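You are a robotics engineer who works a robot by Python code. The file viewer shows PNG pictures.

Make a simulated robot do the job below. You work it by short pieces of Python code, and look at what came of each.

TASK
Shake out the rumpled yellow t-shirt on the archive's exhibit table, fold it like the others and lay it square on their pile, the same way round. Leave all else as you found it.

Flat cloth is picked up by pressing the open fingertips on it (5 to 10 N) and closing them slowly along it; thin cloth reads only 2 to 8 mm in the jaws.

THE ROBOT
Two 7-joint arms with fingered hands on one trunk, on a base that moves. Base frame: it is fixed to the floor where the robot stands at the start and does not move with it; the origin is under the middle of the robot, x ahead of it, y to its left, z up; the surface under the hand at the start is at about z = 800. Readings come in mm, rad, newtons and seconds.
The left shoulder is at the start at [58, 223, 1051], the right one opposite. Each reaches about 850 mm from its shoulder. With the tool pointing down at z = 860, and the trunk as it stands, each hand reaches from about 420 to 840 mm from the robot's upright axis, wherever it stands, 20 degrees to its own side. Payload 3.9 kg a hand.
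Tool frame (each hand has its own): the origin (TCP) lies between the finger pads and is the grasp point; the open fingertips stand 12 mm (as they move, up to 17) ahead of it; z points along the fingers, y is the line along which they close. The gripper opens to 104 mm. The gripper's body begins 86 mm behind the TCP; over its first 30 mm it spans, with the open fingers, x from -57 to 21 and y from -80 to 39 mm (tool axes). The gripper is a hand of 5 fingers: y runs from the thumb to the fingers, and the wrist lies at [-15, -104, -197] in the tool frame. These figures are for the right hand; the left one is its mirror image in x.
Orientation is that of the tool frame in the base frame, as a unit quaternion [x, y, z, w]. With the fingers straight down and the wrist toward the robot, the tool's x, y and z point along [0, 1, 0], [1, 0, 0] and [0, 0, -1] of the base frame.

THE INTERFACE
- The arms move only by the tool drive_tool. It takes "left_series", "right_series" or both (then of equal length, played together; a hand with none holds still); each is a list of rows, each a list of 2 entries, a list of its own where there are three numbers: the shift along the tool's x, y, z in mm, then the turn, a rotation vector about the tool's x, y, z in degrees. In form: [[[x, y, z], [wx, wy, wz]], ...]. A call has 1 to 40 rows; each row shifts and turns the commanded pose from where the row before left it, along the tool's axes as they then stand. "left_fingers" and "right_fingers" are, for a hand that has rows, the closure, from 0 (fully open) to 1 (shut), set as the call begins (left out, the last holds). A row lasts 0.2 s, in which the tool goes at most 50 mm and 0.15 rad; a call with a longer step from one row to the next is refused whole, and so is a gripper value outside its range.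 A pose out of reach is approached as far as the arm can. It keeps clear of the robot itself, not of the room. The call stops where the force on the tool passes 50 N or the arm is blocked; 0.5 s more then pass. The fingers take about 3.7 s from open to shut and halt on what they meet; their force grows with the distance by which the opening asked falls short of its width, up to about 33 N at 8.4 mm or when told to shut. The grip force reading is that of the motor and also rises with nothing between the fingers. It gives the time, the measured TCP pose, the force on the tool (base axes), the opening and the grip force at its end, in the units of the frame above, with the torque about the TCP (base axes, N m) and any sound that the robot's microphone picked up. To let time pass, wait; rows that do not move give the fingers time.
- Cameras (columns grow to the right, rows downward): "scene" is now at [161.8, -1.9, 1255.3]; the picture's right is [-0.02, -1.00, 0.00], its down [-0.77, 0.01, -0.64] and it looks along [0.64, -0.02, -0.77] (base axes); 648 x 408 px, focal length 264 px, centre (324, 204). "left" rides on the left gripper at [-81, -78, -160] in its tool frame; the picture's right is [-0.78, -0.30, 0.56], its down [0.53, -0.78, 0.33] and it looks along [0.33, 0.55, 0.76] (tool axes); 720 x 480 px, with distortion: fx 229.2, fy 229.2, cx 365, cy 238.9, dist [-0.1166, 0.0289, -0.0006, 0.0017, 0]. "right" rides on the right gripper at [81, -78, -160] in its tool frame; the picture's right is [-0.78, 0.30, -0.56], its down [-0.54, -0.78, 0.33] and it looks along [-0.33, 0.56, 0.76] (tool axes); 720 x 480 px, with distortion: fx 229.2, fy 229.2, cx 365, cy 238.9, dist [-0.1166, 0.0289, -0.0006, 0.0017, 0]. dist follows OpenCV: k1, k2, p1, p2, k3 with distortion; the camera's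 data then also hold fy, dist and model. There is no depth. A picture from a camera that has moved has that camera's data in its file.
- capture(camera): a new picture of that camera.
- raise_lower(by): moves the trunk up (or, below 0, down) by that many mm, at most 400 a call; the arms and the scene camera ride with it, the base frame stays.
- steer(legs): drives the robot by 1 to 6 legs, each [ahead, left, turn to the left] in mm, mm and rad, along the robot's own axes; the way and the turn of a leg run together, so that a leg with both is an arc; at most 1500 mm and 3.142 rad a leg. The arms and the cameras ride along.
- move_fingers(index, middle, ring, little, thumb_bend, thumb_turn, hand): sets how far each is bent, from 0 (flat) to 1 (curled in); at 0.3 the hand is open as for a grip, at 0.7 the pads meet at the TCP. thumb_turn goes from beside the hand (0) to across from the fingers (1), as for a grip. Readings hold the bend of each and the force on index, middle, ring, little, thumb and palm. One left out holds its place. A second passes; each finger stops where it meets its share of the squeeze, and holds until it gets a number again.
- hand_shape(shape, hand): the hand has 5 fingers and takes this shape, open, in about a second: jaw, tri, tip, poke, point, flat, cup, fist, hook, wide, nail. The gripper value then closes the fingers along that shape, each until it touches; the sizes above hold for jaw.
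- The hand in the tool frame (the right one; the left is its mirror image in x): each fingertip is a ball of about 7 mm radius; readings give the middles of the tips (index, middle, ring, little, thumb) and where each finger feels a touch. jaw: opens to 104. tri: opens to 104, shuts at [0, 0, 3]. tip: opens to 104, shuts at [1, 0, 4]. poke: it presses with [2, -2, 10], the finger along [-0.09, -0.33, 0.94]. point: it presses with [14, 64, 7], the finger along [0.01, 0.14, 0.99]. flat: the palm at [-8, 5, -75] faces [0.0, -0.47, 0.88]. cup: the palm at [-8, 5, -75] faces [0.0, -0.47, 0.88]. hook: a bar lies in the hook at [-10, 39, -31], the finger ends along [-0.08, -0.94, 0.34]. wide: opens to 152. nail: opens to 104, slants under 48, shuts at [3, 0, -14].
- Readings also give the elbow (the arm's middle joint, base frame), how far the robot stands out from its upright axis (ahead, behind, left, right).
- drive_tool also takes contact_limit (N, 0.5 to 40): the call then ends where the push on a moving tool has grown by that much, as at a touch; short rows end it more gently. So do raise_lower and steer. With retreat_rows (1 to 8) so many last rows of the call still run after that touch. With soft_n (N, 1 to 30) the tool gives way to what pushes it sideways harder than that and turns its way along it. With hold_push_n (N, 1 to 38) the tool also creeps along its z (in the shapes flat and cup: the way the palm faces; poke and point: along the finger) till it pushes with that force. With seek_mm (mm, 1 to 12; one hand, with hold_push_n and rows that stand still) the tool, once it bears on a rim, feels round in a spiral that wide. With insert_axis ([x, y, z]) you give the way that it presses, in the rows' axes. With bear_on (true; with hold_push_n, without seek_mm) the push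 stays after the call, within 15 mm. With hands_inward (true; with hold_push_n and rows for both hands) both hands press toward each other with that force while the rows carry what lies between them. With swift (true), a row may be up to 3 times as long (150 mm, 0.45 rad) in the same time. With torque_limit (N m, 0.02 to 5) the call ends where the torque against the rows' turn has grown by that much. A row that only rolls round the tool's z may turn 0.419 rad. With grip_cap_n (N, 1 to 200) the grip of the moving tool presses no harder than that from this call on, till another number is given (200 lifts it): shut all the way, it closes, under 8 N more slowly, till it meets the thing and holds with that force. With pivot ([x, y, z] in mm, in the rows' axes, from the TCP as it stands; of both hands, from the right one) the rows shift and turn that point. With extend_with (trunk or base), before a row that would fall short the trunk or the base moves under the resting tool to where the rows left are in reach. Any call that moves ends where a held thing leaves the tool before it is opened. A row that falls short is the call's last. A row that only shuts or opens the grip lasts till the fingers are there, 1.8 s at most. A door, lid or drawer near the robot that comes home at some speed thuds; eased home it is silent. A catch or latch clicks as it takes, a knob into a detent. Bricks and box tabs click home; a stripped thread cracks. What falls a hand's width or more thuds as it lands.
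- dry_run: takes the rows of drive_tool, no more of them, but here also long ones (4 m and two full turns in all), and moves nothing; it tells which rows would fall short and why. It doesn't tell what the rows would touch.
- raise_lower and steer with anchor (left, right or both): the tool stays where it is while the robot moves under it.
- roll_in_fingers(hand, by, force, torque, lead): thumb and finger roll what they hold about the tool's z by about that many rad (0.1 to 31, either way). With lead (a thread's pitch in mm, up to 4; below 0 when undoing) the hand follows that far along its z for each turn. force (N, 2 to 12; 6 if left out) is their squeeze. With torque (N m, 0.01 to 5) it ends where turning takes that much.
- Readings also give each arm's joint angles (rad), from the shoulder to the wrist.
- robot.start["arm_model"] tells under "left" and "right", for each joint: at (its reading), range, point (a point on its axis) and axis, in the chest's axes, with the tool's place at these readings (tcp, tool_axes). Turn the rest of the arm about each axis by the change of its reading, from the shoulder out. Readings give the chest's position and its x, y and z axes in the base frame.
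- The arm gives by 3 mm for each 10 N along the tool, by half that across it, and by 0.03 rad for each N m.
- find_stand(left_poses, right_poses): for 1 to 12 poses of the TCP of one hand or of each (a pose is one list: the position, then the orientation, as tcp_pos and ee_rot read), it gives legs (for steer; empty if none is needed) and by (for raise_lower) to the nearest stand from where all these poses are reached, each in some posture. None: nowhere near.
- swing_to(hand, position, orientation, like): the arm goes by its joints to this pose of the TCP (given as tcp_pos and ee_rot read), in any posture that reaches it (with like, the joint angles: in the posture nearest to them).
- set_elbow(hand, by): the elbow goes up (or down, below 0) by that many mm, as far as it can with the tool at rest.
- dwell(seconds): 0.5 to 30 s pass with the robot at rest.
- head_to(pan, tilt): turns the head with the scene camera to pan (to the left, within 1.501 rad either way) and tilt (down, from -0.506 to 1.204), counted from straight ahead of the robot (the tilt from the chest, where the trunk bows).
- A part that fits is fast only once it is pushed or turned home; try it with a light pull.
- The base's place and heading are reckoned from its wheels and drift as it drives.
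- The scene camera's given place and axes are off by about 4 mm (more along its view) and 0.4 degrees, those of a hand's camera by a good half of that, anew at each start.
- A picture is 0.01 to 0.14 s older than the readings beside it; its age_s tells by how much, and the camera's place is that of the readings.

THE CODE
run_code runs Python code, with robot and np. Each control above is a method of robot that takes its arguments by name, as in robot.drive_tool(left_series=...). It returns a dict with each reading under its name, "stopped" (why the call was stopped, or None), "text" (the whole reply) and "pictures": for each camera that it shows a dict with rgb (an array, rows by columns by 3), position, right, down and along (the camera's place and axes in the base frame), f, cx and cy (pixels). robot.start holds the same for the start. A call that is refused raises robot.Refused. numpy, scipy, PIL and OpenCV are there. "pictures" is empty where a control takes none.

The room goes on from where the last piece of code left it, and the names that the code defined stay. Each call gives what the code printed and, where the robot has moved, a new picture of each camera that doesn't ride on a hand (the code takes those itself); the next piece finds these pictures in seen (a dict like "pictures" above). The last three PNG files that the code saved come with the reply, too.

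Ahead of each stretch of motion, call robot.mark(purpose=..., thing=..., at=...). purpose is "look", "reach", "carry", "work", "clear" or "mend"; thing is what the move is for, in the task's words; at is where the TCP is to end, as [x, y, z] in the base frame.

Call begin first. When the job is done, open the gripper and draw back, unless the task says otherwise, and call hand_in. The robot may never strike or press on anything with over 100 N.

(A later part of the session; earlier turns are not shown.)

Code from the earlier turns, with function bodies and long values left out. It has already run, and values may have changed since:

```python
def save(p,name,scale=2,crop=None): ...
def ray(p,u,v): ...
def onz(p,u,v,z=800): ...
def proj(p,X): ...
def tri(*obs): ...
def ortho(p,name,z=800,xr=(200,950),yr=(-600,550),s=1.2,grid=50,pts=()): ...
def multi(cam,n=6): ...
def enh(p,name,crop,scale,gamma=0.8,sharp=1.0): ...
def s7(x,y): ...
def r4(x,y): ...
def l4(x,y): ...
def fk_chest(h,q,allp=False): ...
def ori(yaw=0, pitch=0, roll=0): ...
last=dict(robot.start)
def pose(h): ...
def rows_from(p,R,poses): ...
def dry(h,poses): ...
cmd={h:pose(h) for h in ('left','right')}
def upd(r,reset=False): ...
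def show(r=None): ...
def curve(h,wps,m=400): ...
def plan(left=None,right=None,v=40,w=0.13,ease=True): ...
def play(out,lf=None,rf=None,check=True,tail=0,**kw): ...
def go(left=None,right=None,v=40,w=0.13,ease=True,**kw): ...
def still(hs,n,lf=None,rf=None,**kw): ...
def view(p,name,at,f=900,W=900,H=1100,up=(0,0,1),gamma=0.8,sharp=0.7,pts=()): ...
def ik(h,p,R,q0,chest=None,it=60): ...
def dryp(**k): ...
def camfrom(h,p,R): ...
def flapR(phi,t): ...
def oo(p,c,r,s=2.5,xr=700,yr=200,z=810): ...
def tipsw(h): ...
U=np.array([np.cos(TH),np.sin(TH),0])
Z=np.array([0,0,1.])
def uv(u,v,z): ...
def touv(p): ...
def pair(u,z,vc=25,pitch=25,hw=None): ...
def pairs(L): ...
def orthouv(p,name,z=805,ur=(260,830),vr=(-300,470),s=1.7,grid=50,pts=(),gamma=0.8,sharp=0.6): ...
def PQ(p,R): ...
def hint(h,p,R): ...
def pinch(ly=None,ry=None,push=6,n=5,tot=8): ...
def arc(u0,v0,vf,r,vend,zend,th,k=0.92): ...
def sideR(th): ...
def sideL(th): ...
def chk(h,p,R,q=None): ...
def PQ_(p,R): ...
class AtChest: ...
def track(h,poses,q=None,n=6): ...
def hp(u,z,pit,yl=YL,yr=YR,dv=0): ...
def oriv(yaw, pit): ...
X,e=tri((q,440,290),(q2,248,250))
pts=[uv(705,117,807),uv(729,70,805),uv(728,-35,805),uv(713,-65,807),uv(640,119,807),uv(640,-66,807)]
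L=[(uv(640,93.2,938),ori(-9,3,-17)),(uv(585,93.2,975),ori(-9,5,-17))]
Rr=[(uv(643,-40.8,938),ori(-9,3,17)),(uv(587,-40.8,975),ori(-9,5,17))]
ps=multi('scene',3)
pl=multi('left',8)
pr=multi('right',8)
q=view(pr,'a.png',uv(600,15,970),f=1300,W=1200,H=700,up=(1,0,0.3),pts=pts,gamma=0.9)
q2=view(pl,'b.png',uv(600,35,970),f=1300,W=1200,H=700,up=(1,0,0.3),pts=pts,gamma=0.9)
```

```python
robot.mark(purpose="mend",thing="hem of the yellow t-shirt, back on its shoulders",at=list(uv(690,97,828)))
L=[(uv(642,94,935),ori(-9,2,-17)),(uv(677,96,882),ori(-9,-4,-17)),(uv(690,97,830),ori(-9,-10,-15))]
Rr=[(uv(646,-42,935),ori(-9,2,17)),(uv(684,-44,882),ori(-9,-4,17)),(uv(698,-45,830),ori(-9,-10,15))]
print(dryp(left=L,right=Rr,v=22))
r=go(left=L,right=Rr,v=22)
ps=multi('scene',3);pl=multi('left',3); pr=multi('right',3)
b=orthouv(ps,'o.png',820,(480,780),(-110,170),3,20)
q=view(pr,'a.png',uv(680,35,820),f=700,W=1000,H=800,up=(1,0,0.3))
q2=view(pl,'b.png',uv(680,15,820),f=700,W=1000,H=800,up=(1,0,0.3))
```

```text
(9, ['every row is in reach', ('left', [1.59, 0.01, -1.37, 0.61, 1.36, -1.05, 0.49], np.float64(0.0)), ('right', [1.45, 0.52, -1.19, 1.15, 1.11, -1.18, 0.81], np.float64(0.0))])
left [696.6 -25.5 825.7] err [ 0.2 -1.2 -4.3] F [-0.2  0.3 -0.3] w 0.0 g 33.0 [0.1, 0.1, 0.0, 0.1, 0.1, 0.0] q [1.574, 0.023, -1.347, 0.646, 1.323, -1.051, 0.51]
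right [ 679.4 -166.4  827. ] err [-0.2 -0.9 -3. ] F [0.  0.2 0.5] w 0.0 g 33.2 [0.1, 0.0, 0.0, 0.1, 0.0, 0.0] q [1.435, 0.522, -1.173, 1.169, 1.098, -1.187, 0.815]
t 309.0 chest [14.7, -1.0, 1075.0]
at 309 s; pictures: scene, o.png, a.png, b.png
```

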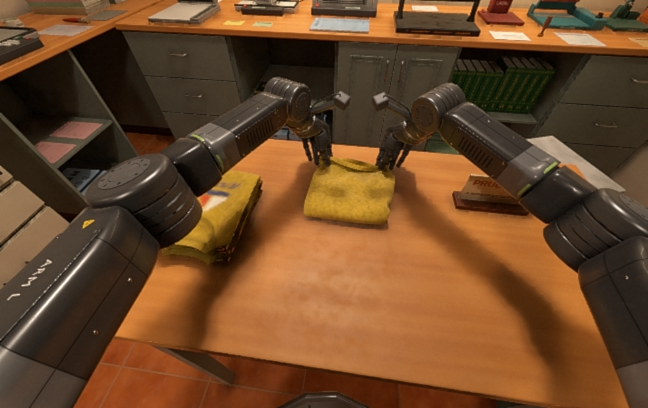

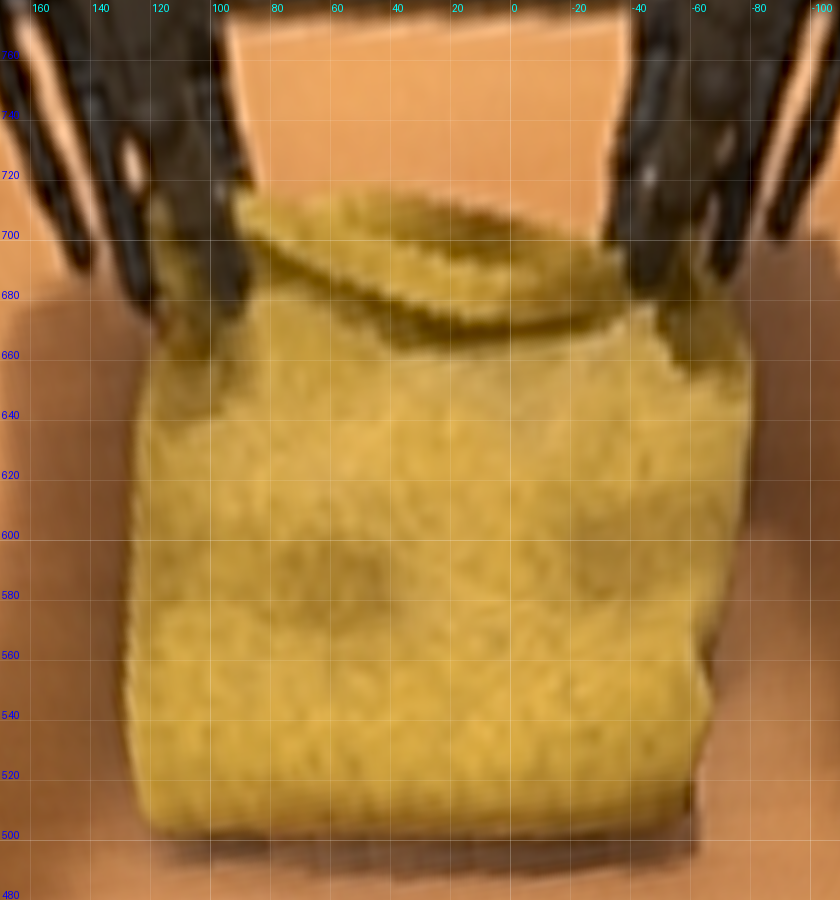

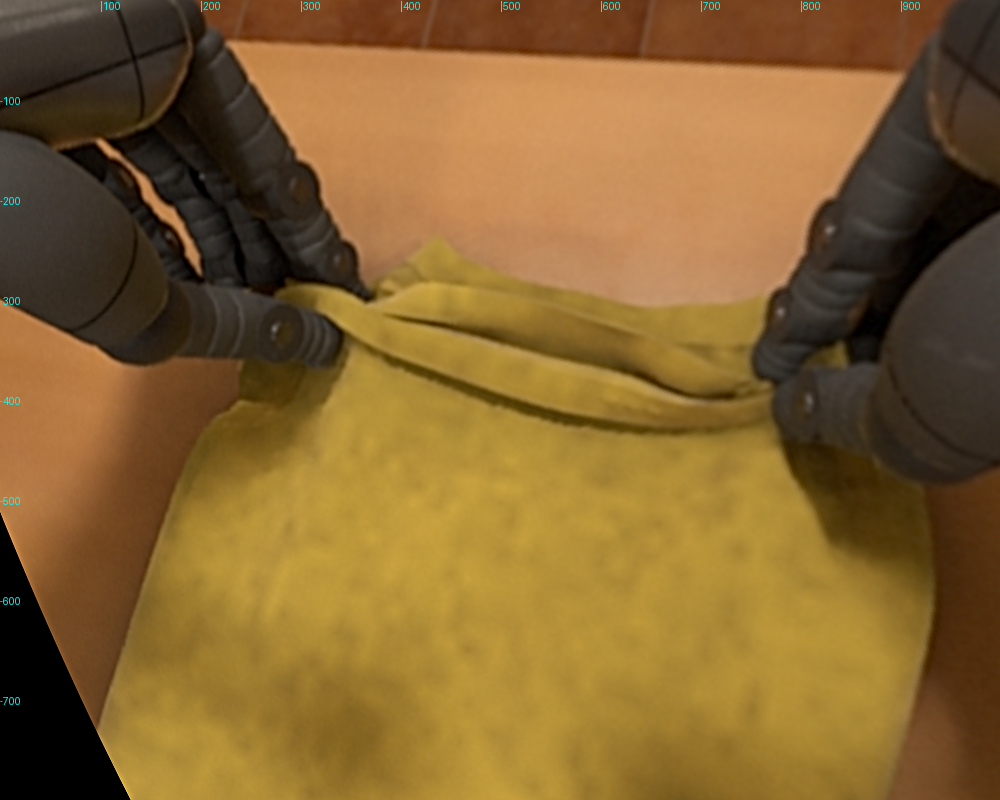

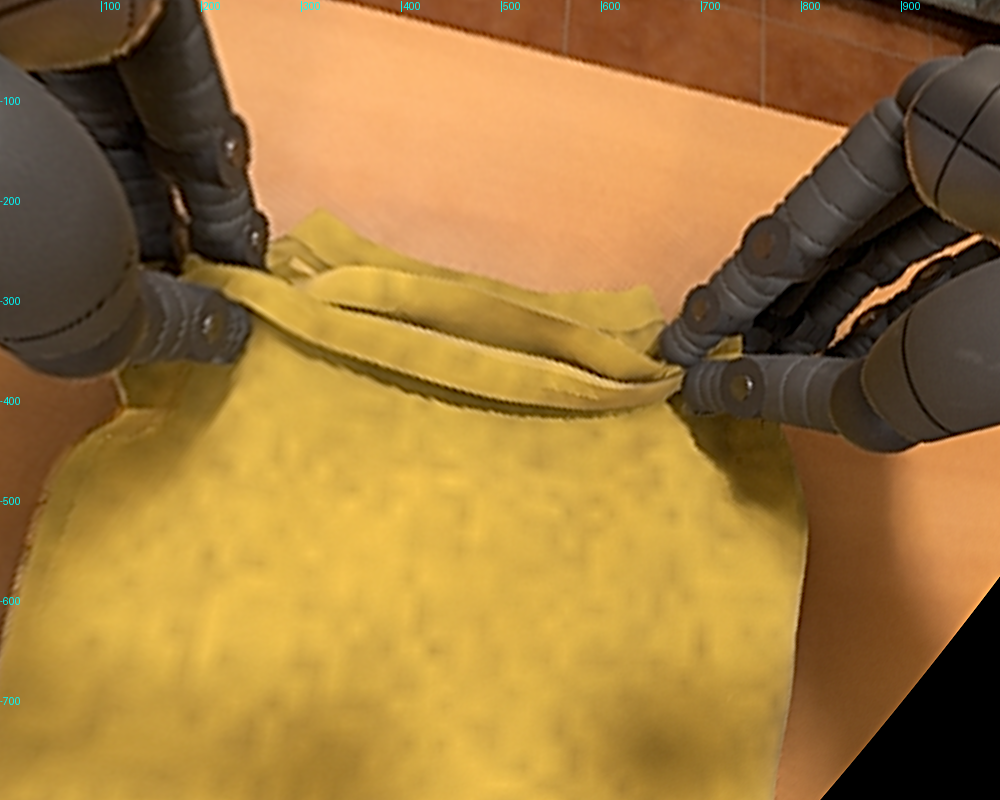

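```python
L=[(uv(696,99,831),ori(-9,-10,-15))];Rr=[(uv(704,-36,831),ori(-9,-10,15))]
r=go(left=L,right=Rr,v=5)
ps=multi('scene',3);pl=multi('left',3); pr=multi('right',3)
b=orthouv(ps,'o.png',820,(480,780),(-110,170),3,20)
bl=orthouv(pl,'a.png',820,(480,780),(-110,170),3,20)
br=orthouv(pr,'b.png',820,(480,780),(-110,170),3,20)
```

```text
left [702.8 -24.7 827. ] err [ 0.2 -1.3 -4. ] F [-0.5  0.1 -0.2] w 0.0 g 32.6 [0.1, 0.0, 0.0, 0.0, 0.0, 0.1] q [1.581, -0.009, -1.335, 0.572, 1.335, -1.047, 0.461]
right [ 687.2 -158.1  826.4] err [ 0.1 -0.4 -4.6] F [-0.2  0.1  0.2] w 0.0 g 32.5 [0.0, 0.0, 0.0, 0.1, 0.0, 0.1] q [1.443, 0.483, -1.175, 1.119, 1.094, -1.182, 0.803]
t 310.8 chest [14.8, -1.0, 1075.0]
at 311 s; pictures: scene, o.png, a.png, b.png
```

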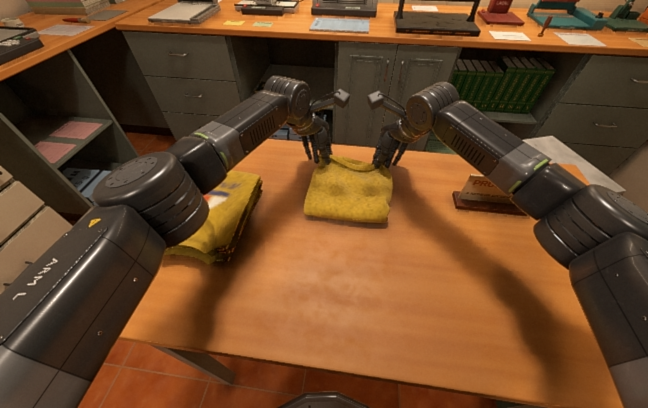

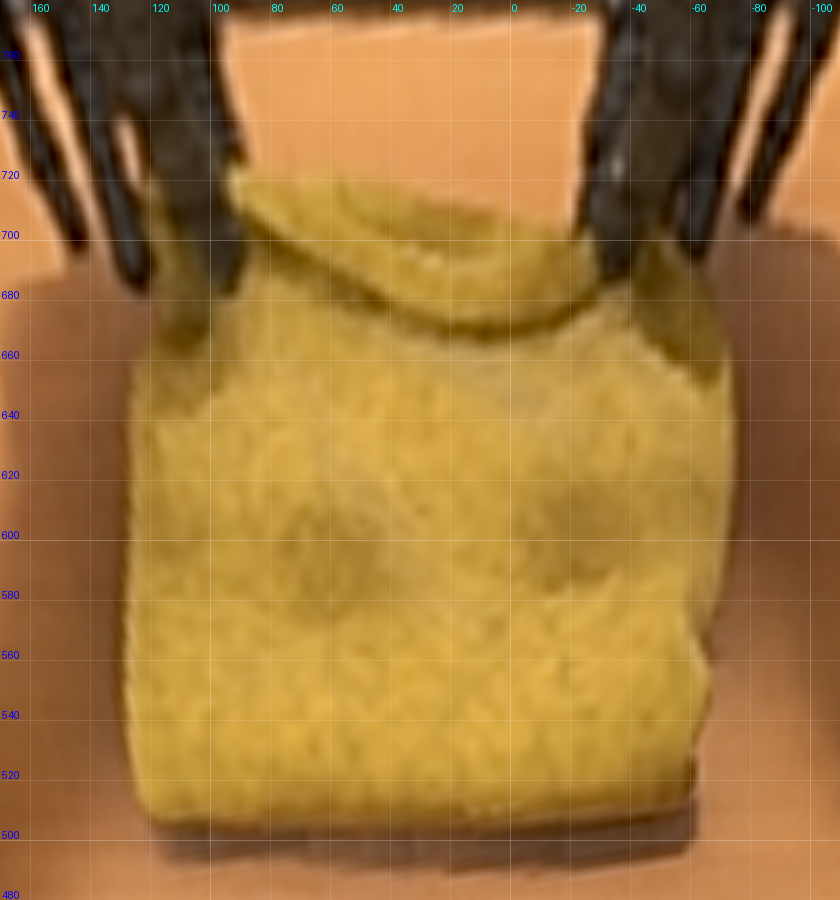

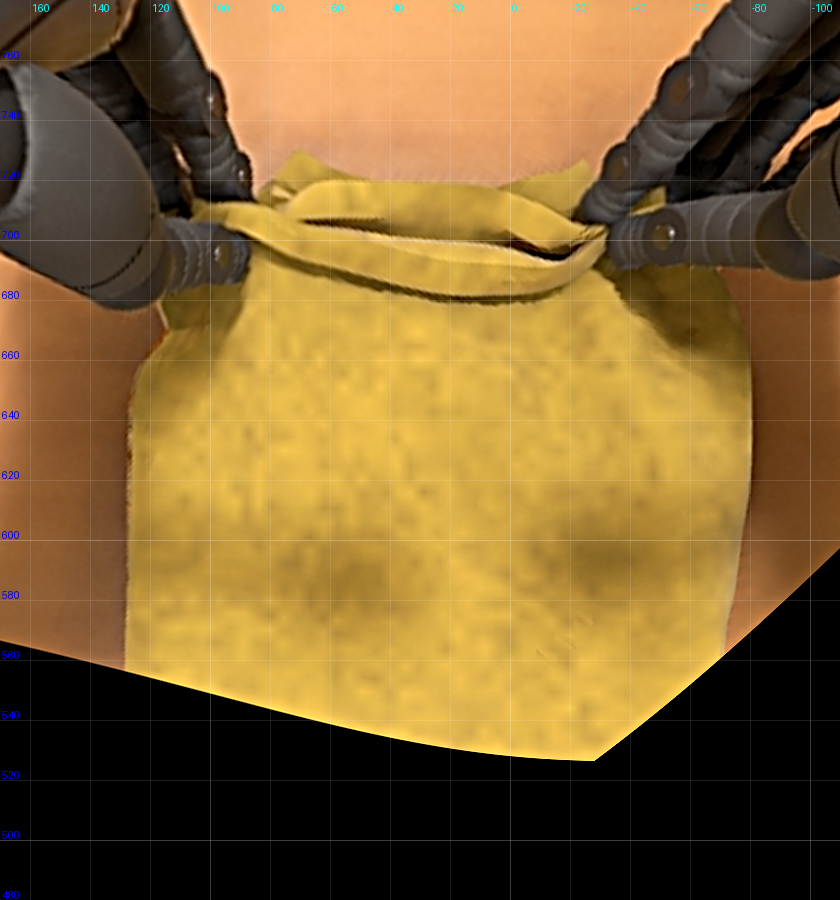

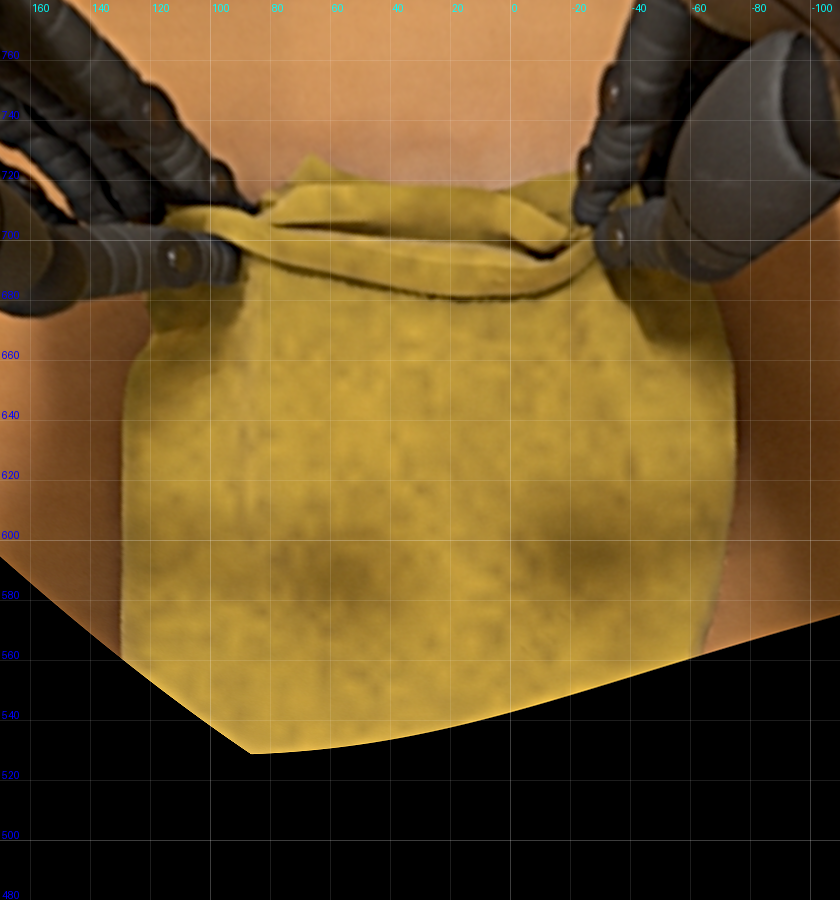

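```python
robot.mark(purpose="clear",thing="hem of the yellow t-shirt",at=list(uv(705,98,870)))
out={}
for h,pit in (('left',0),('right',0)):
    p,R=cmd[h]; sg=-1 if h=='left' else 1
    out[h]=[(p+Z*dz+U*du,ori(-9,pt,sg*rl)) for dz,du,pt,rl in [(0,3,-9,15),(0,6,-8,15),(1,9,-6,15),(3,13,-4,15),(6,18,-2,15),(12,22,0,15),(24,22,0,15),(40,14,0,15)]]
r=play(out,lf=0.72,rf=0.72); show(r)
ps=multi('scene',3);pl=multi('left',3); pr=multi('right',3)
b=orthouv(ps,'o.png',820,(480,780),(-110,170),3,20)
bl=orthouv(pl,'a.png',820,(480,780),(-110,170),3,20)
br=orthouv(pr,'b.png',820,(480,780),(-110,170),3,20)
```

```text
left [716.5 -26.5 866.3] err [ 0.1 -0.7 -4.7] F [-0.1  0.1 -0.4] w 27.8 g 0.1 [0.0, 0.0, 0.1, 0.0, 0.0, 0.0] q [1.625, 0.103, -1.41, 0.822, 1.232, -0.949, 0.695]
right [ 701.1 -160.5  866.6] err [ 0.3 -0.4 -4.4] F [ 0.1  0.2 -0.1] w 30.4 g 0.2 [0.0, 0.0, 0.0, 0.1, 0.1, 0.1] q [1.478, 0.536, -1.192, 1.255, 0.962, -1.136, 0.946]
t 313.1 chest [15.1, -1.0, 1074.7]
at 313 s; pictures: scene, o.png, a.png, b.png
```

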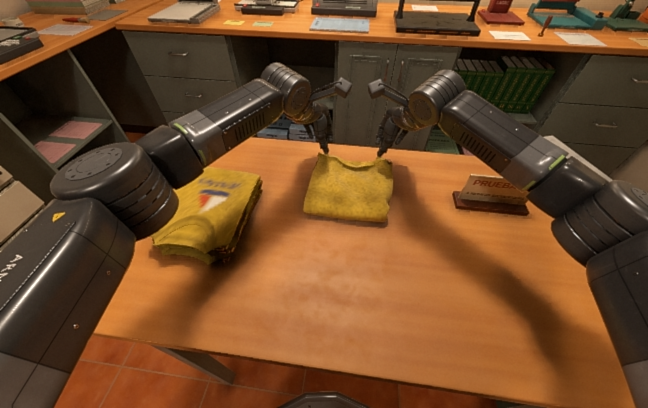

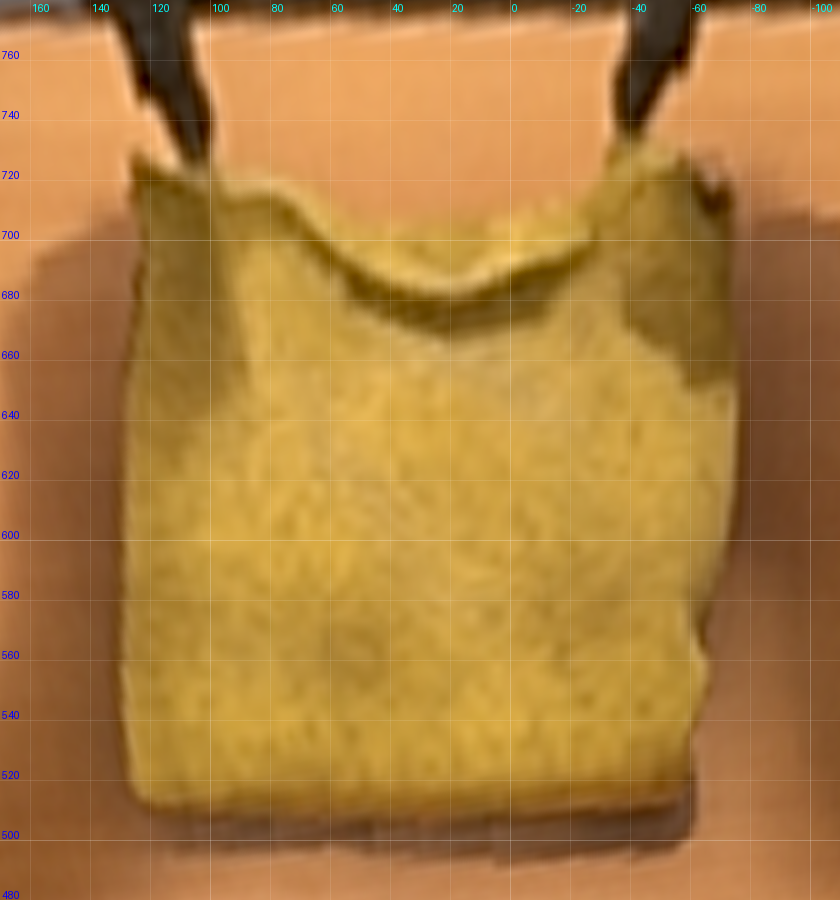

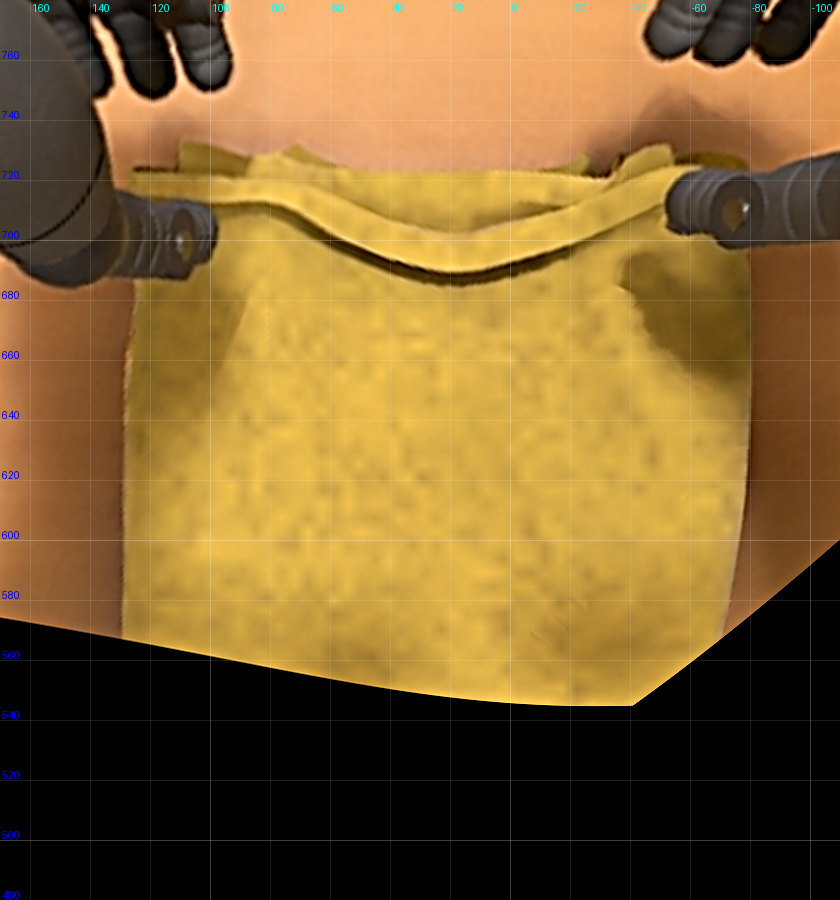

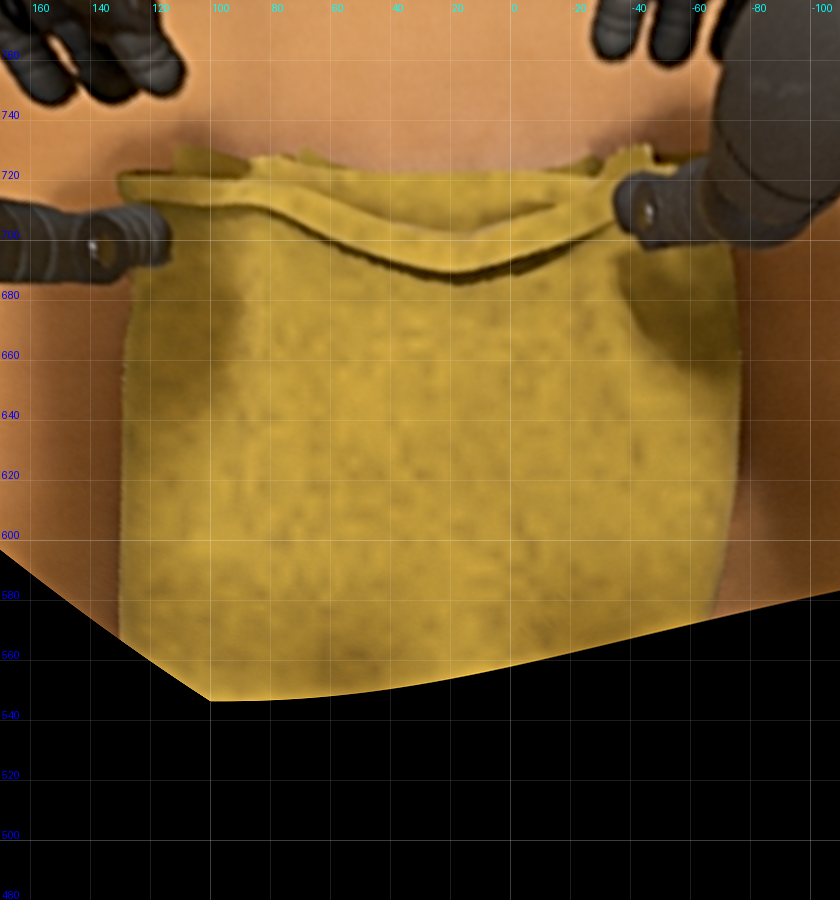

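```python
robot.mark(purpose="reach",thing="fold edge of the folded yellow t-shirt",at=list(uv(518,98,818)))
FL,FR=ori(-9-10,11,-12),ori(-9+10,11,12)
L=[(uv(620,98,886),ori(-14,5,-14)),(uv(535,98,872),FL),(uv(516,98,850),FL)]
Rr=[(uv(625,-36,886),ori(-4,5,14)),(uv(538,-36,872),FR),(uv(519,-36,850),FR)]
print(dryp(left=L,right=Rr,v=35))
r=go(left=L,right=Rr,v=35,lf=0.69,rf=0.69)
ps=multi('scene',3);pl=multi('left',4); pr=multi('right',4)
tl=[touv(t) for t in tipsw('left')]; tr=[touv(t) for t in tipsw('right')]
print(np.round(tl),np.round(tr)); print(touv(pl['position']),touv(pr['position']))
bl=orthouv(pl,'a.png',815,(440,760),(-110,170),3,20,pts=tl+tr)
br=orthouv(pr,'b.png',815,(440,760),(-110,170),3,20,pts=tl+tr)
q3=view(ps,'c.png',uv(560,30,830),f=1800,W=1000,H=800)
```

```text
(7, ['every row is in reach', ('left', [1.53, 0.61, -1.53, 1.98, 0.69, -1.05, 1.33], np.float64(0.0)), ('right', [1.29, 0.86, -1.27, 2.21, 0.57, -1.3, 1.41], np.float64(0.0))])
left [525.3   5.4 845.7] err [ 0.1 -1.5 -4.3] F [ 0.1  0.2 -0.1] w 30.6 g 0.0 [0.0, 0.0, 0.1, 0.0, 0.0, 0.0] q [1.499, 0.6, -1.504, 1.974, 0.679, -1.061, 1.318]
right [ 504.2 -125.5  845.9] err [-0.7  0.1 -4.1] F [0.2 0.3 0.4] w 32.2 g 0.0 [0.1, 0.0, 0.0, 0.0, 0.1, 0.1] q [1.279, 0.869, -1.272, 2.206, 0.56, -1.293, 1.414]
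t 315.6 chest [13.2, -0.5, 1074.9]
[[539.  87. 847.]
 [541. 103. 844.]
 [543. 120. 844.]
 [546. 137. 853.]
 [493.  98. 839.]] [[540. -26. 847.]
 [544. -42. 844.]
 [546. -59. 844.]
 [550. -76. 854.]
 [495. -39. 839.]]
[ 404.1   64.9 1001.3] [ 403.6   -8.9 1000.5]
at 316 s; pictures: scene, a.png, b.png, c.png
```

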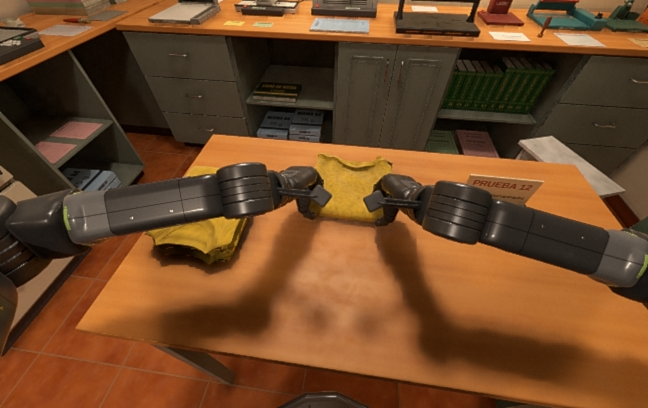

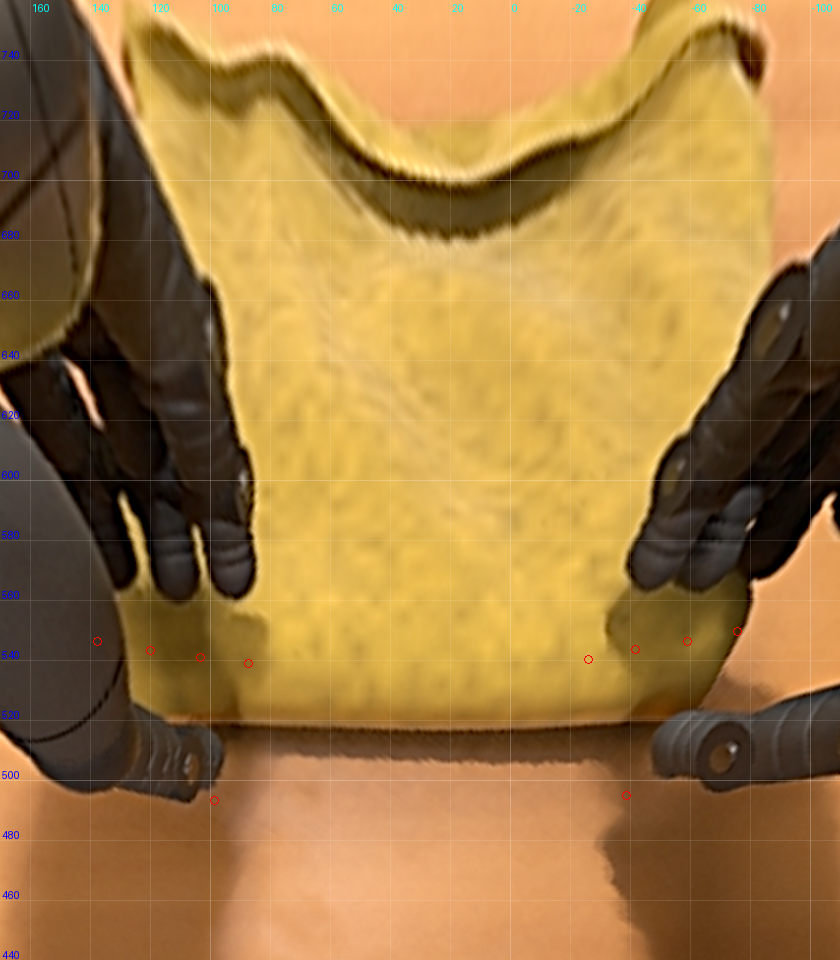

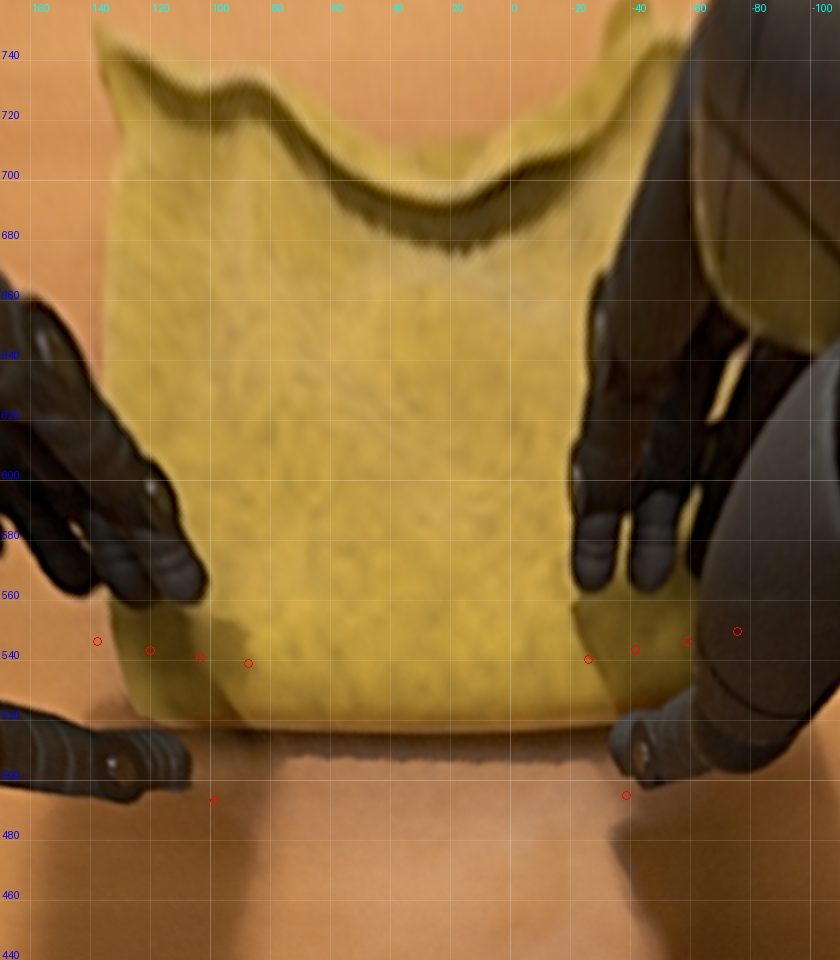

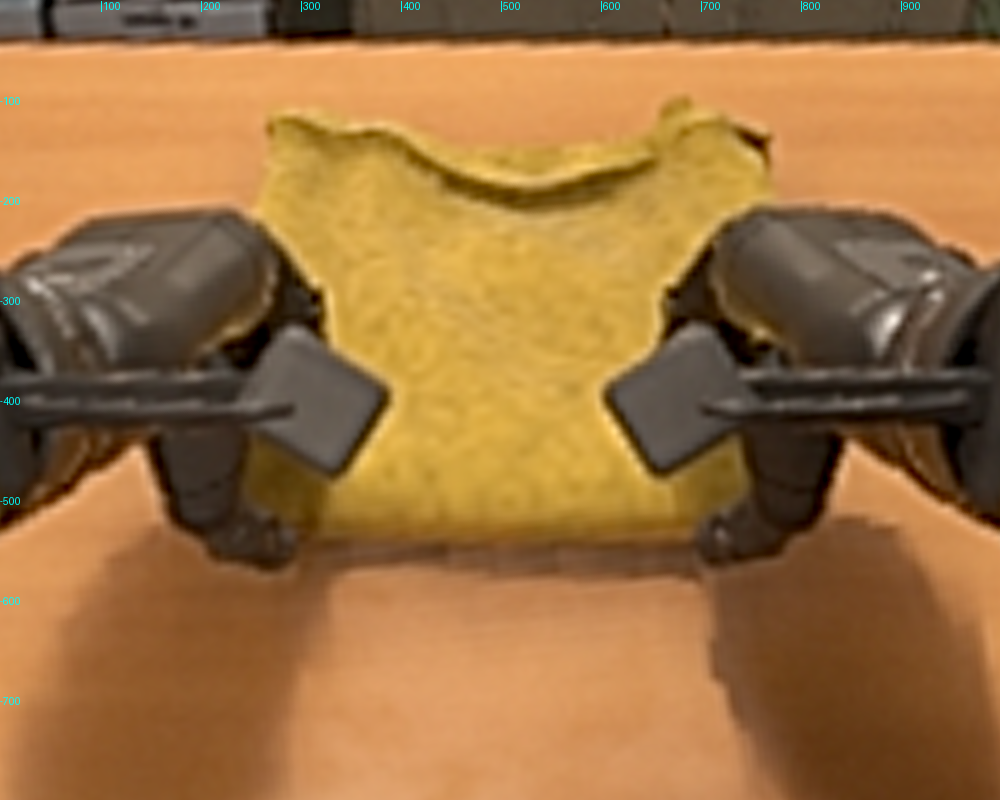

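```python
print(last['left_elbow'],last['right_elbow'])
r=go(left=[(uv(526,101,832),FL)],right=[(uv(528,-35,832),FR)],v=9,ease=False)
r=go(left=[(uv(526,101,811),FL)],right=[(uv(528,-35,811),FR)],v=3,ease=False,contact_limit=4)
r=still(['left','right'],3,hold_push_n=7)
pl=multi('left',4); pr=multi('right',4)
tl=[touv(t) for t in tipsw('left')]; tr=[touv(t) for t in tipsw('right')]
print(np.round(tl),np.round(tr)); print(last['left_elbow'],last['right_elbow'])
q=view(pr,'a.png',uv(525,95,815),f=1500,W=1000,H=700)
q2=view(pl,'b.png',uv(525,-30,815),f=1500,W=1000,H=700)
```

```text
[326.0, 392.0, 1012.0] [258.0, -461.0, 980.0]
left [535.7   6.2 827.9] err [ 0.2 -1.9 -4.1] F [-0.2 -0.3 -0.1] w 30.6 g 0.1 [0.1, 0.0, 0.0, 0.0, 0.1, 0.0] q [1.487, 0.592, -1.536, 1.925, 0.653, -1.009, 1.318]
right [ 513.  -125.7  827.2] err [-0.9  0.5 -4.8] F [-0.2  0.2  0.4] w 32.2 g 0.2 [0.1, 0.0, 0.1, 0.0, 0.1, 0.1] q [1.246, 0.859, -1.286, 2.162, 0.518, -1.25, 1.408]
t 316.9 chest [13.4, -0.5, 1074.3]
STOPPED stopped in row 7 (left hand): the force on the tool changed by as much as was asked; the commanded pose now lies on the row's line, as far along as the tool got
left [535.7   5.6 817.1] err [0. 0. 0.] F [-0.8  0.   1.8] w 31.6 g 0.0 [0.0, 0.0, 0.1, 0.0, 0.0, 0.0] q [1.461, 0.588, -1.538, 1.913, 0.625, -0.998, 1.319]
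right [ 513.3 -126.1  817.4] err [0. 0. 0.] F [-0.8  0.3  3.3] w 32.7 g 0.1 [0.1, 0.1, 0.0, 0.0, 0.0, 0.0] q [1.222, 0.857, -1.292, 2.152, 0.489, -1.232, 1.412]
t 318.7 chest [13.0, -0.4, 1074.2]
left [535.8   6.1 816.8] err [0. 0. 0.] F [-1.6  1.3  6.1] w 31.0 g 0.2 [0.1, 0.1, 0.1, 0.0, 3.5, 0.0] q [1.457, 0.588, -1.538, 1.909, 0.625, -0.993, 1.318]
right [ 513.6 -125.3  816.6] err [0. 0. 0.] F [-0.9 -0.3  5.5] w 33.8 g 0.1 [0.1, 0.0, 0.0, 0.1, 1.5, 0.0] q [1.218, 0.852, -1.292, 2.147, 0.483, -1.232, 1.412]
t 319.9 chest [11.9, -0.3, 1074.4]
[[549.  90. 819.]
 [551. 105. 816.]
 [554. 122. 815.]
 [557. 140. 824.]
 [503. 101. 810.]] [[549. -25. 818.]
 [553. -40. 816.]
 [556. -57. 816.]
 [559. -74. 825.]
 [504. -37. 810.]]
[326.0, 388.0, 998.0] [256.0, -457.0, 965.0]
at 320 s; pictures: scene, a.png, b.png
```

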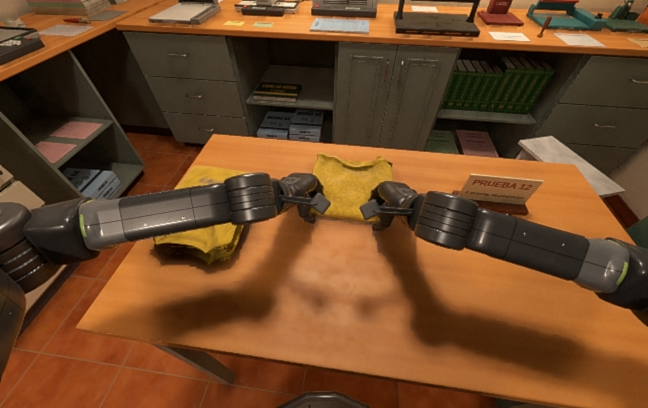

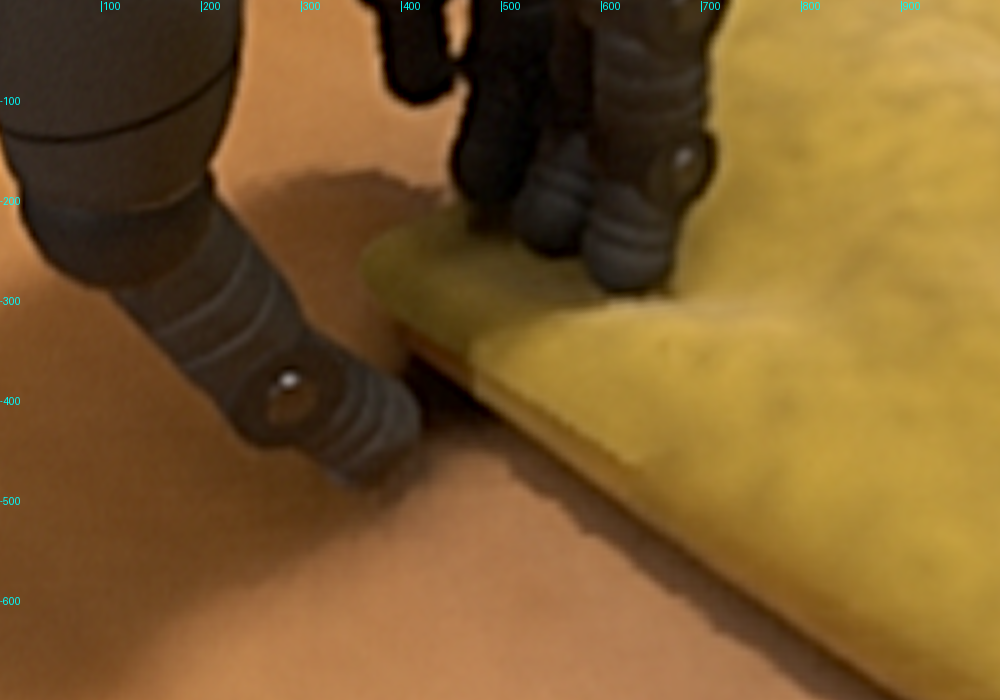

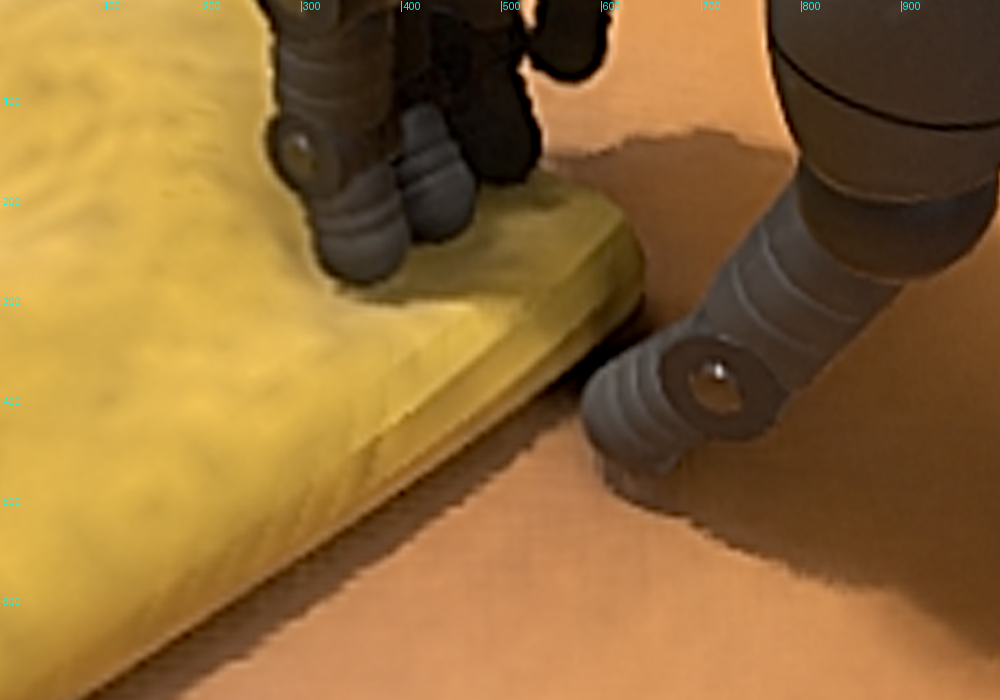

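```python
rows=[[[0,14/6,2.5/6],[0,0,0]]]*6+[[[0,0,0],[0,0,0]]]*4
r=robot.drive_tool(left_series=rows,right_series=rows,left_fingers=1.0,right_fingers=1.0,hold_push_n=7); upd(r,True); show(r)
G={h:touv(pose(h)[0]) for h in cmd}; print(G)
pl=multi('left',3); pr=multi('right',3)
q=view(pr,'a.png',uv(535,95,815),f=1500,W=1000,H=700)
q2=view(pl,'b.png',uv(535,-30,815),f=1500,W=1000,H=700)
```

```text
left [549.7   0.7 817.6] err [0. 0. 0.] F [-0.2 -1.2  8.7] w 0.0 g 33.2 [0.0, 0.1, 0.0, 0.0, 0.0, 0.0] q [1.463, 0.56, -1.531, 1.854, 0.641, -0.972, 1.292]
right [ 528.  -125.4  820.1] err [0. 0. 0.] F [-0.3 -0.5  7.1] w 0.0 g 33.1 [0.1, 0.0, 0.1, 0.0, 0.0, 0.1] q [1.234, 0.836, -1.283, 2.098, 0.508, -1.21, 1.382]
t 322.8 chest [12.1, -0.5, 1074.3]
{'left': array([541.2,  96.1, 817.6]), 'right': array([541.8, -31.8, 820.1])}
at 325 s; pictures: scene, a.png, b.png
```

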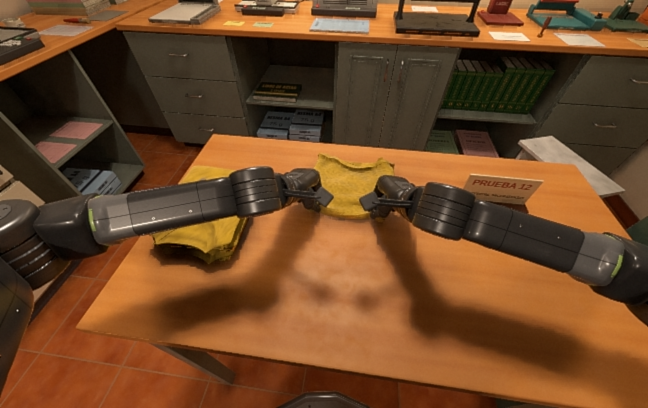

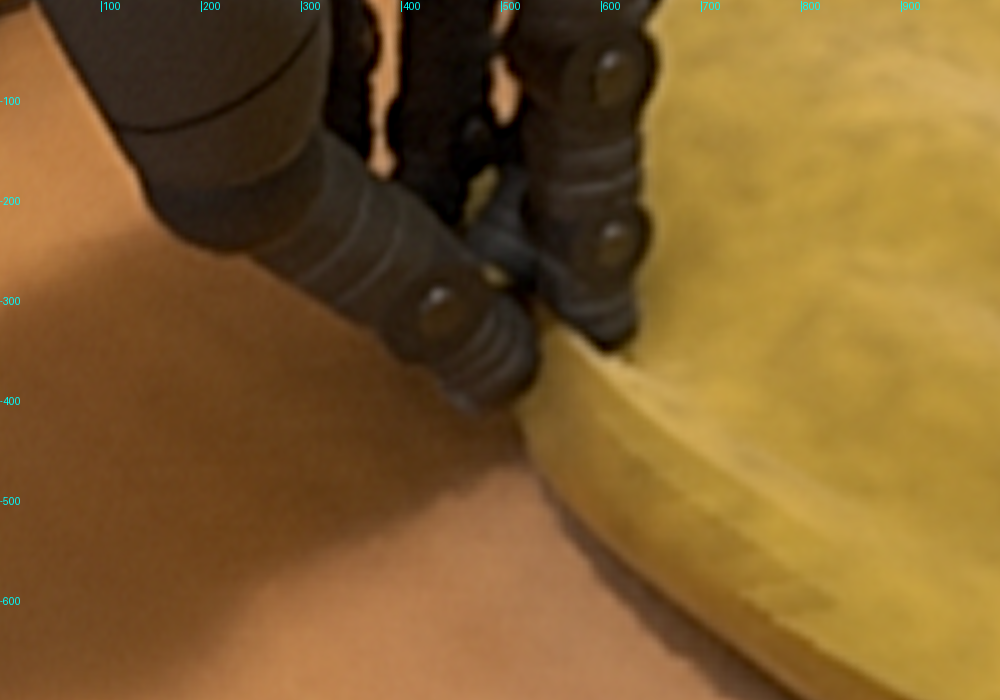

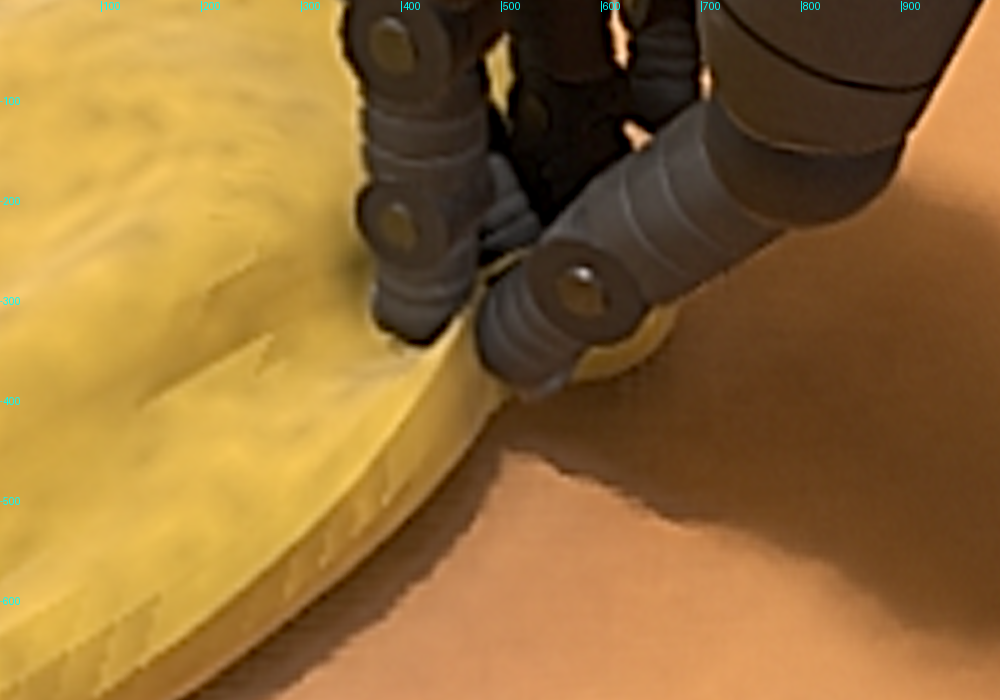

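```python
robot.mark(purpose="carry",thing="folded yellow t-shirt to the pile",at=list(uv(570,390,875)))
L=[(uv(542,97,850),ori(-19,10,-12)),(uv(556,99,905),ori(-19,7,-12))]
Rr=[(uv(542,-33,850),ori(1,10,12)),(uv(556,-35,905),ori(1,7,12))]
r=go(left=L,right=Rr,v=16)
ps=multi('scene',3);pl=multi('left',3); pr=multi('right',3)
q=view(pr,'a.png',uv(590,45,860),f=700,W=1000,H=800)
q2=view(pl,'b.png',uv(590,15,860),f=700,W=1000,H=800)
q3=view(ps,'c.png',uv(590,30,860),f=1600,W=1000,H=800)
```

```text
left [564.7   0.9 899.4] err [-0.  -0.  -5.6] F [-0.3 -0.5 -0.5] w 0.0 g 32.8 [0.0, 0.1, 0.0, 0.1, 0.1, 0.0] q [1.656, 0.529, -1.468, 1.777, 0.988, -1.07, 1.115]
right [ 541.  -130.9  900.5] err [-0.5  0.1 -4.5] F [-0.1  0.8 -0.2] w 0.0 g 33.4 [0.1, 0.0, 0.1, 0.0, 0.1, 0.0] q [1.414, 0.81, -1.171, 2.044, 0.831, -1.349, 1.241]
t 327.7 chest [14.0, -0.5, 1074.1]
at 331 s; pictures: scene, a.png, b.png, c.png
```

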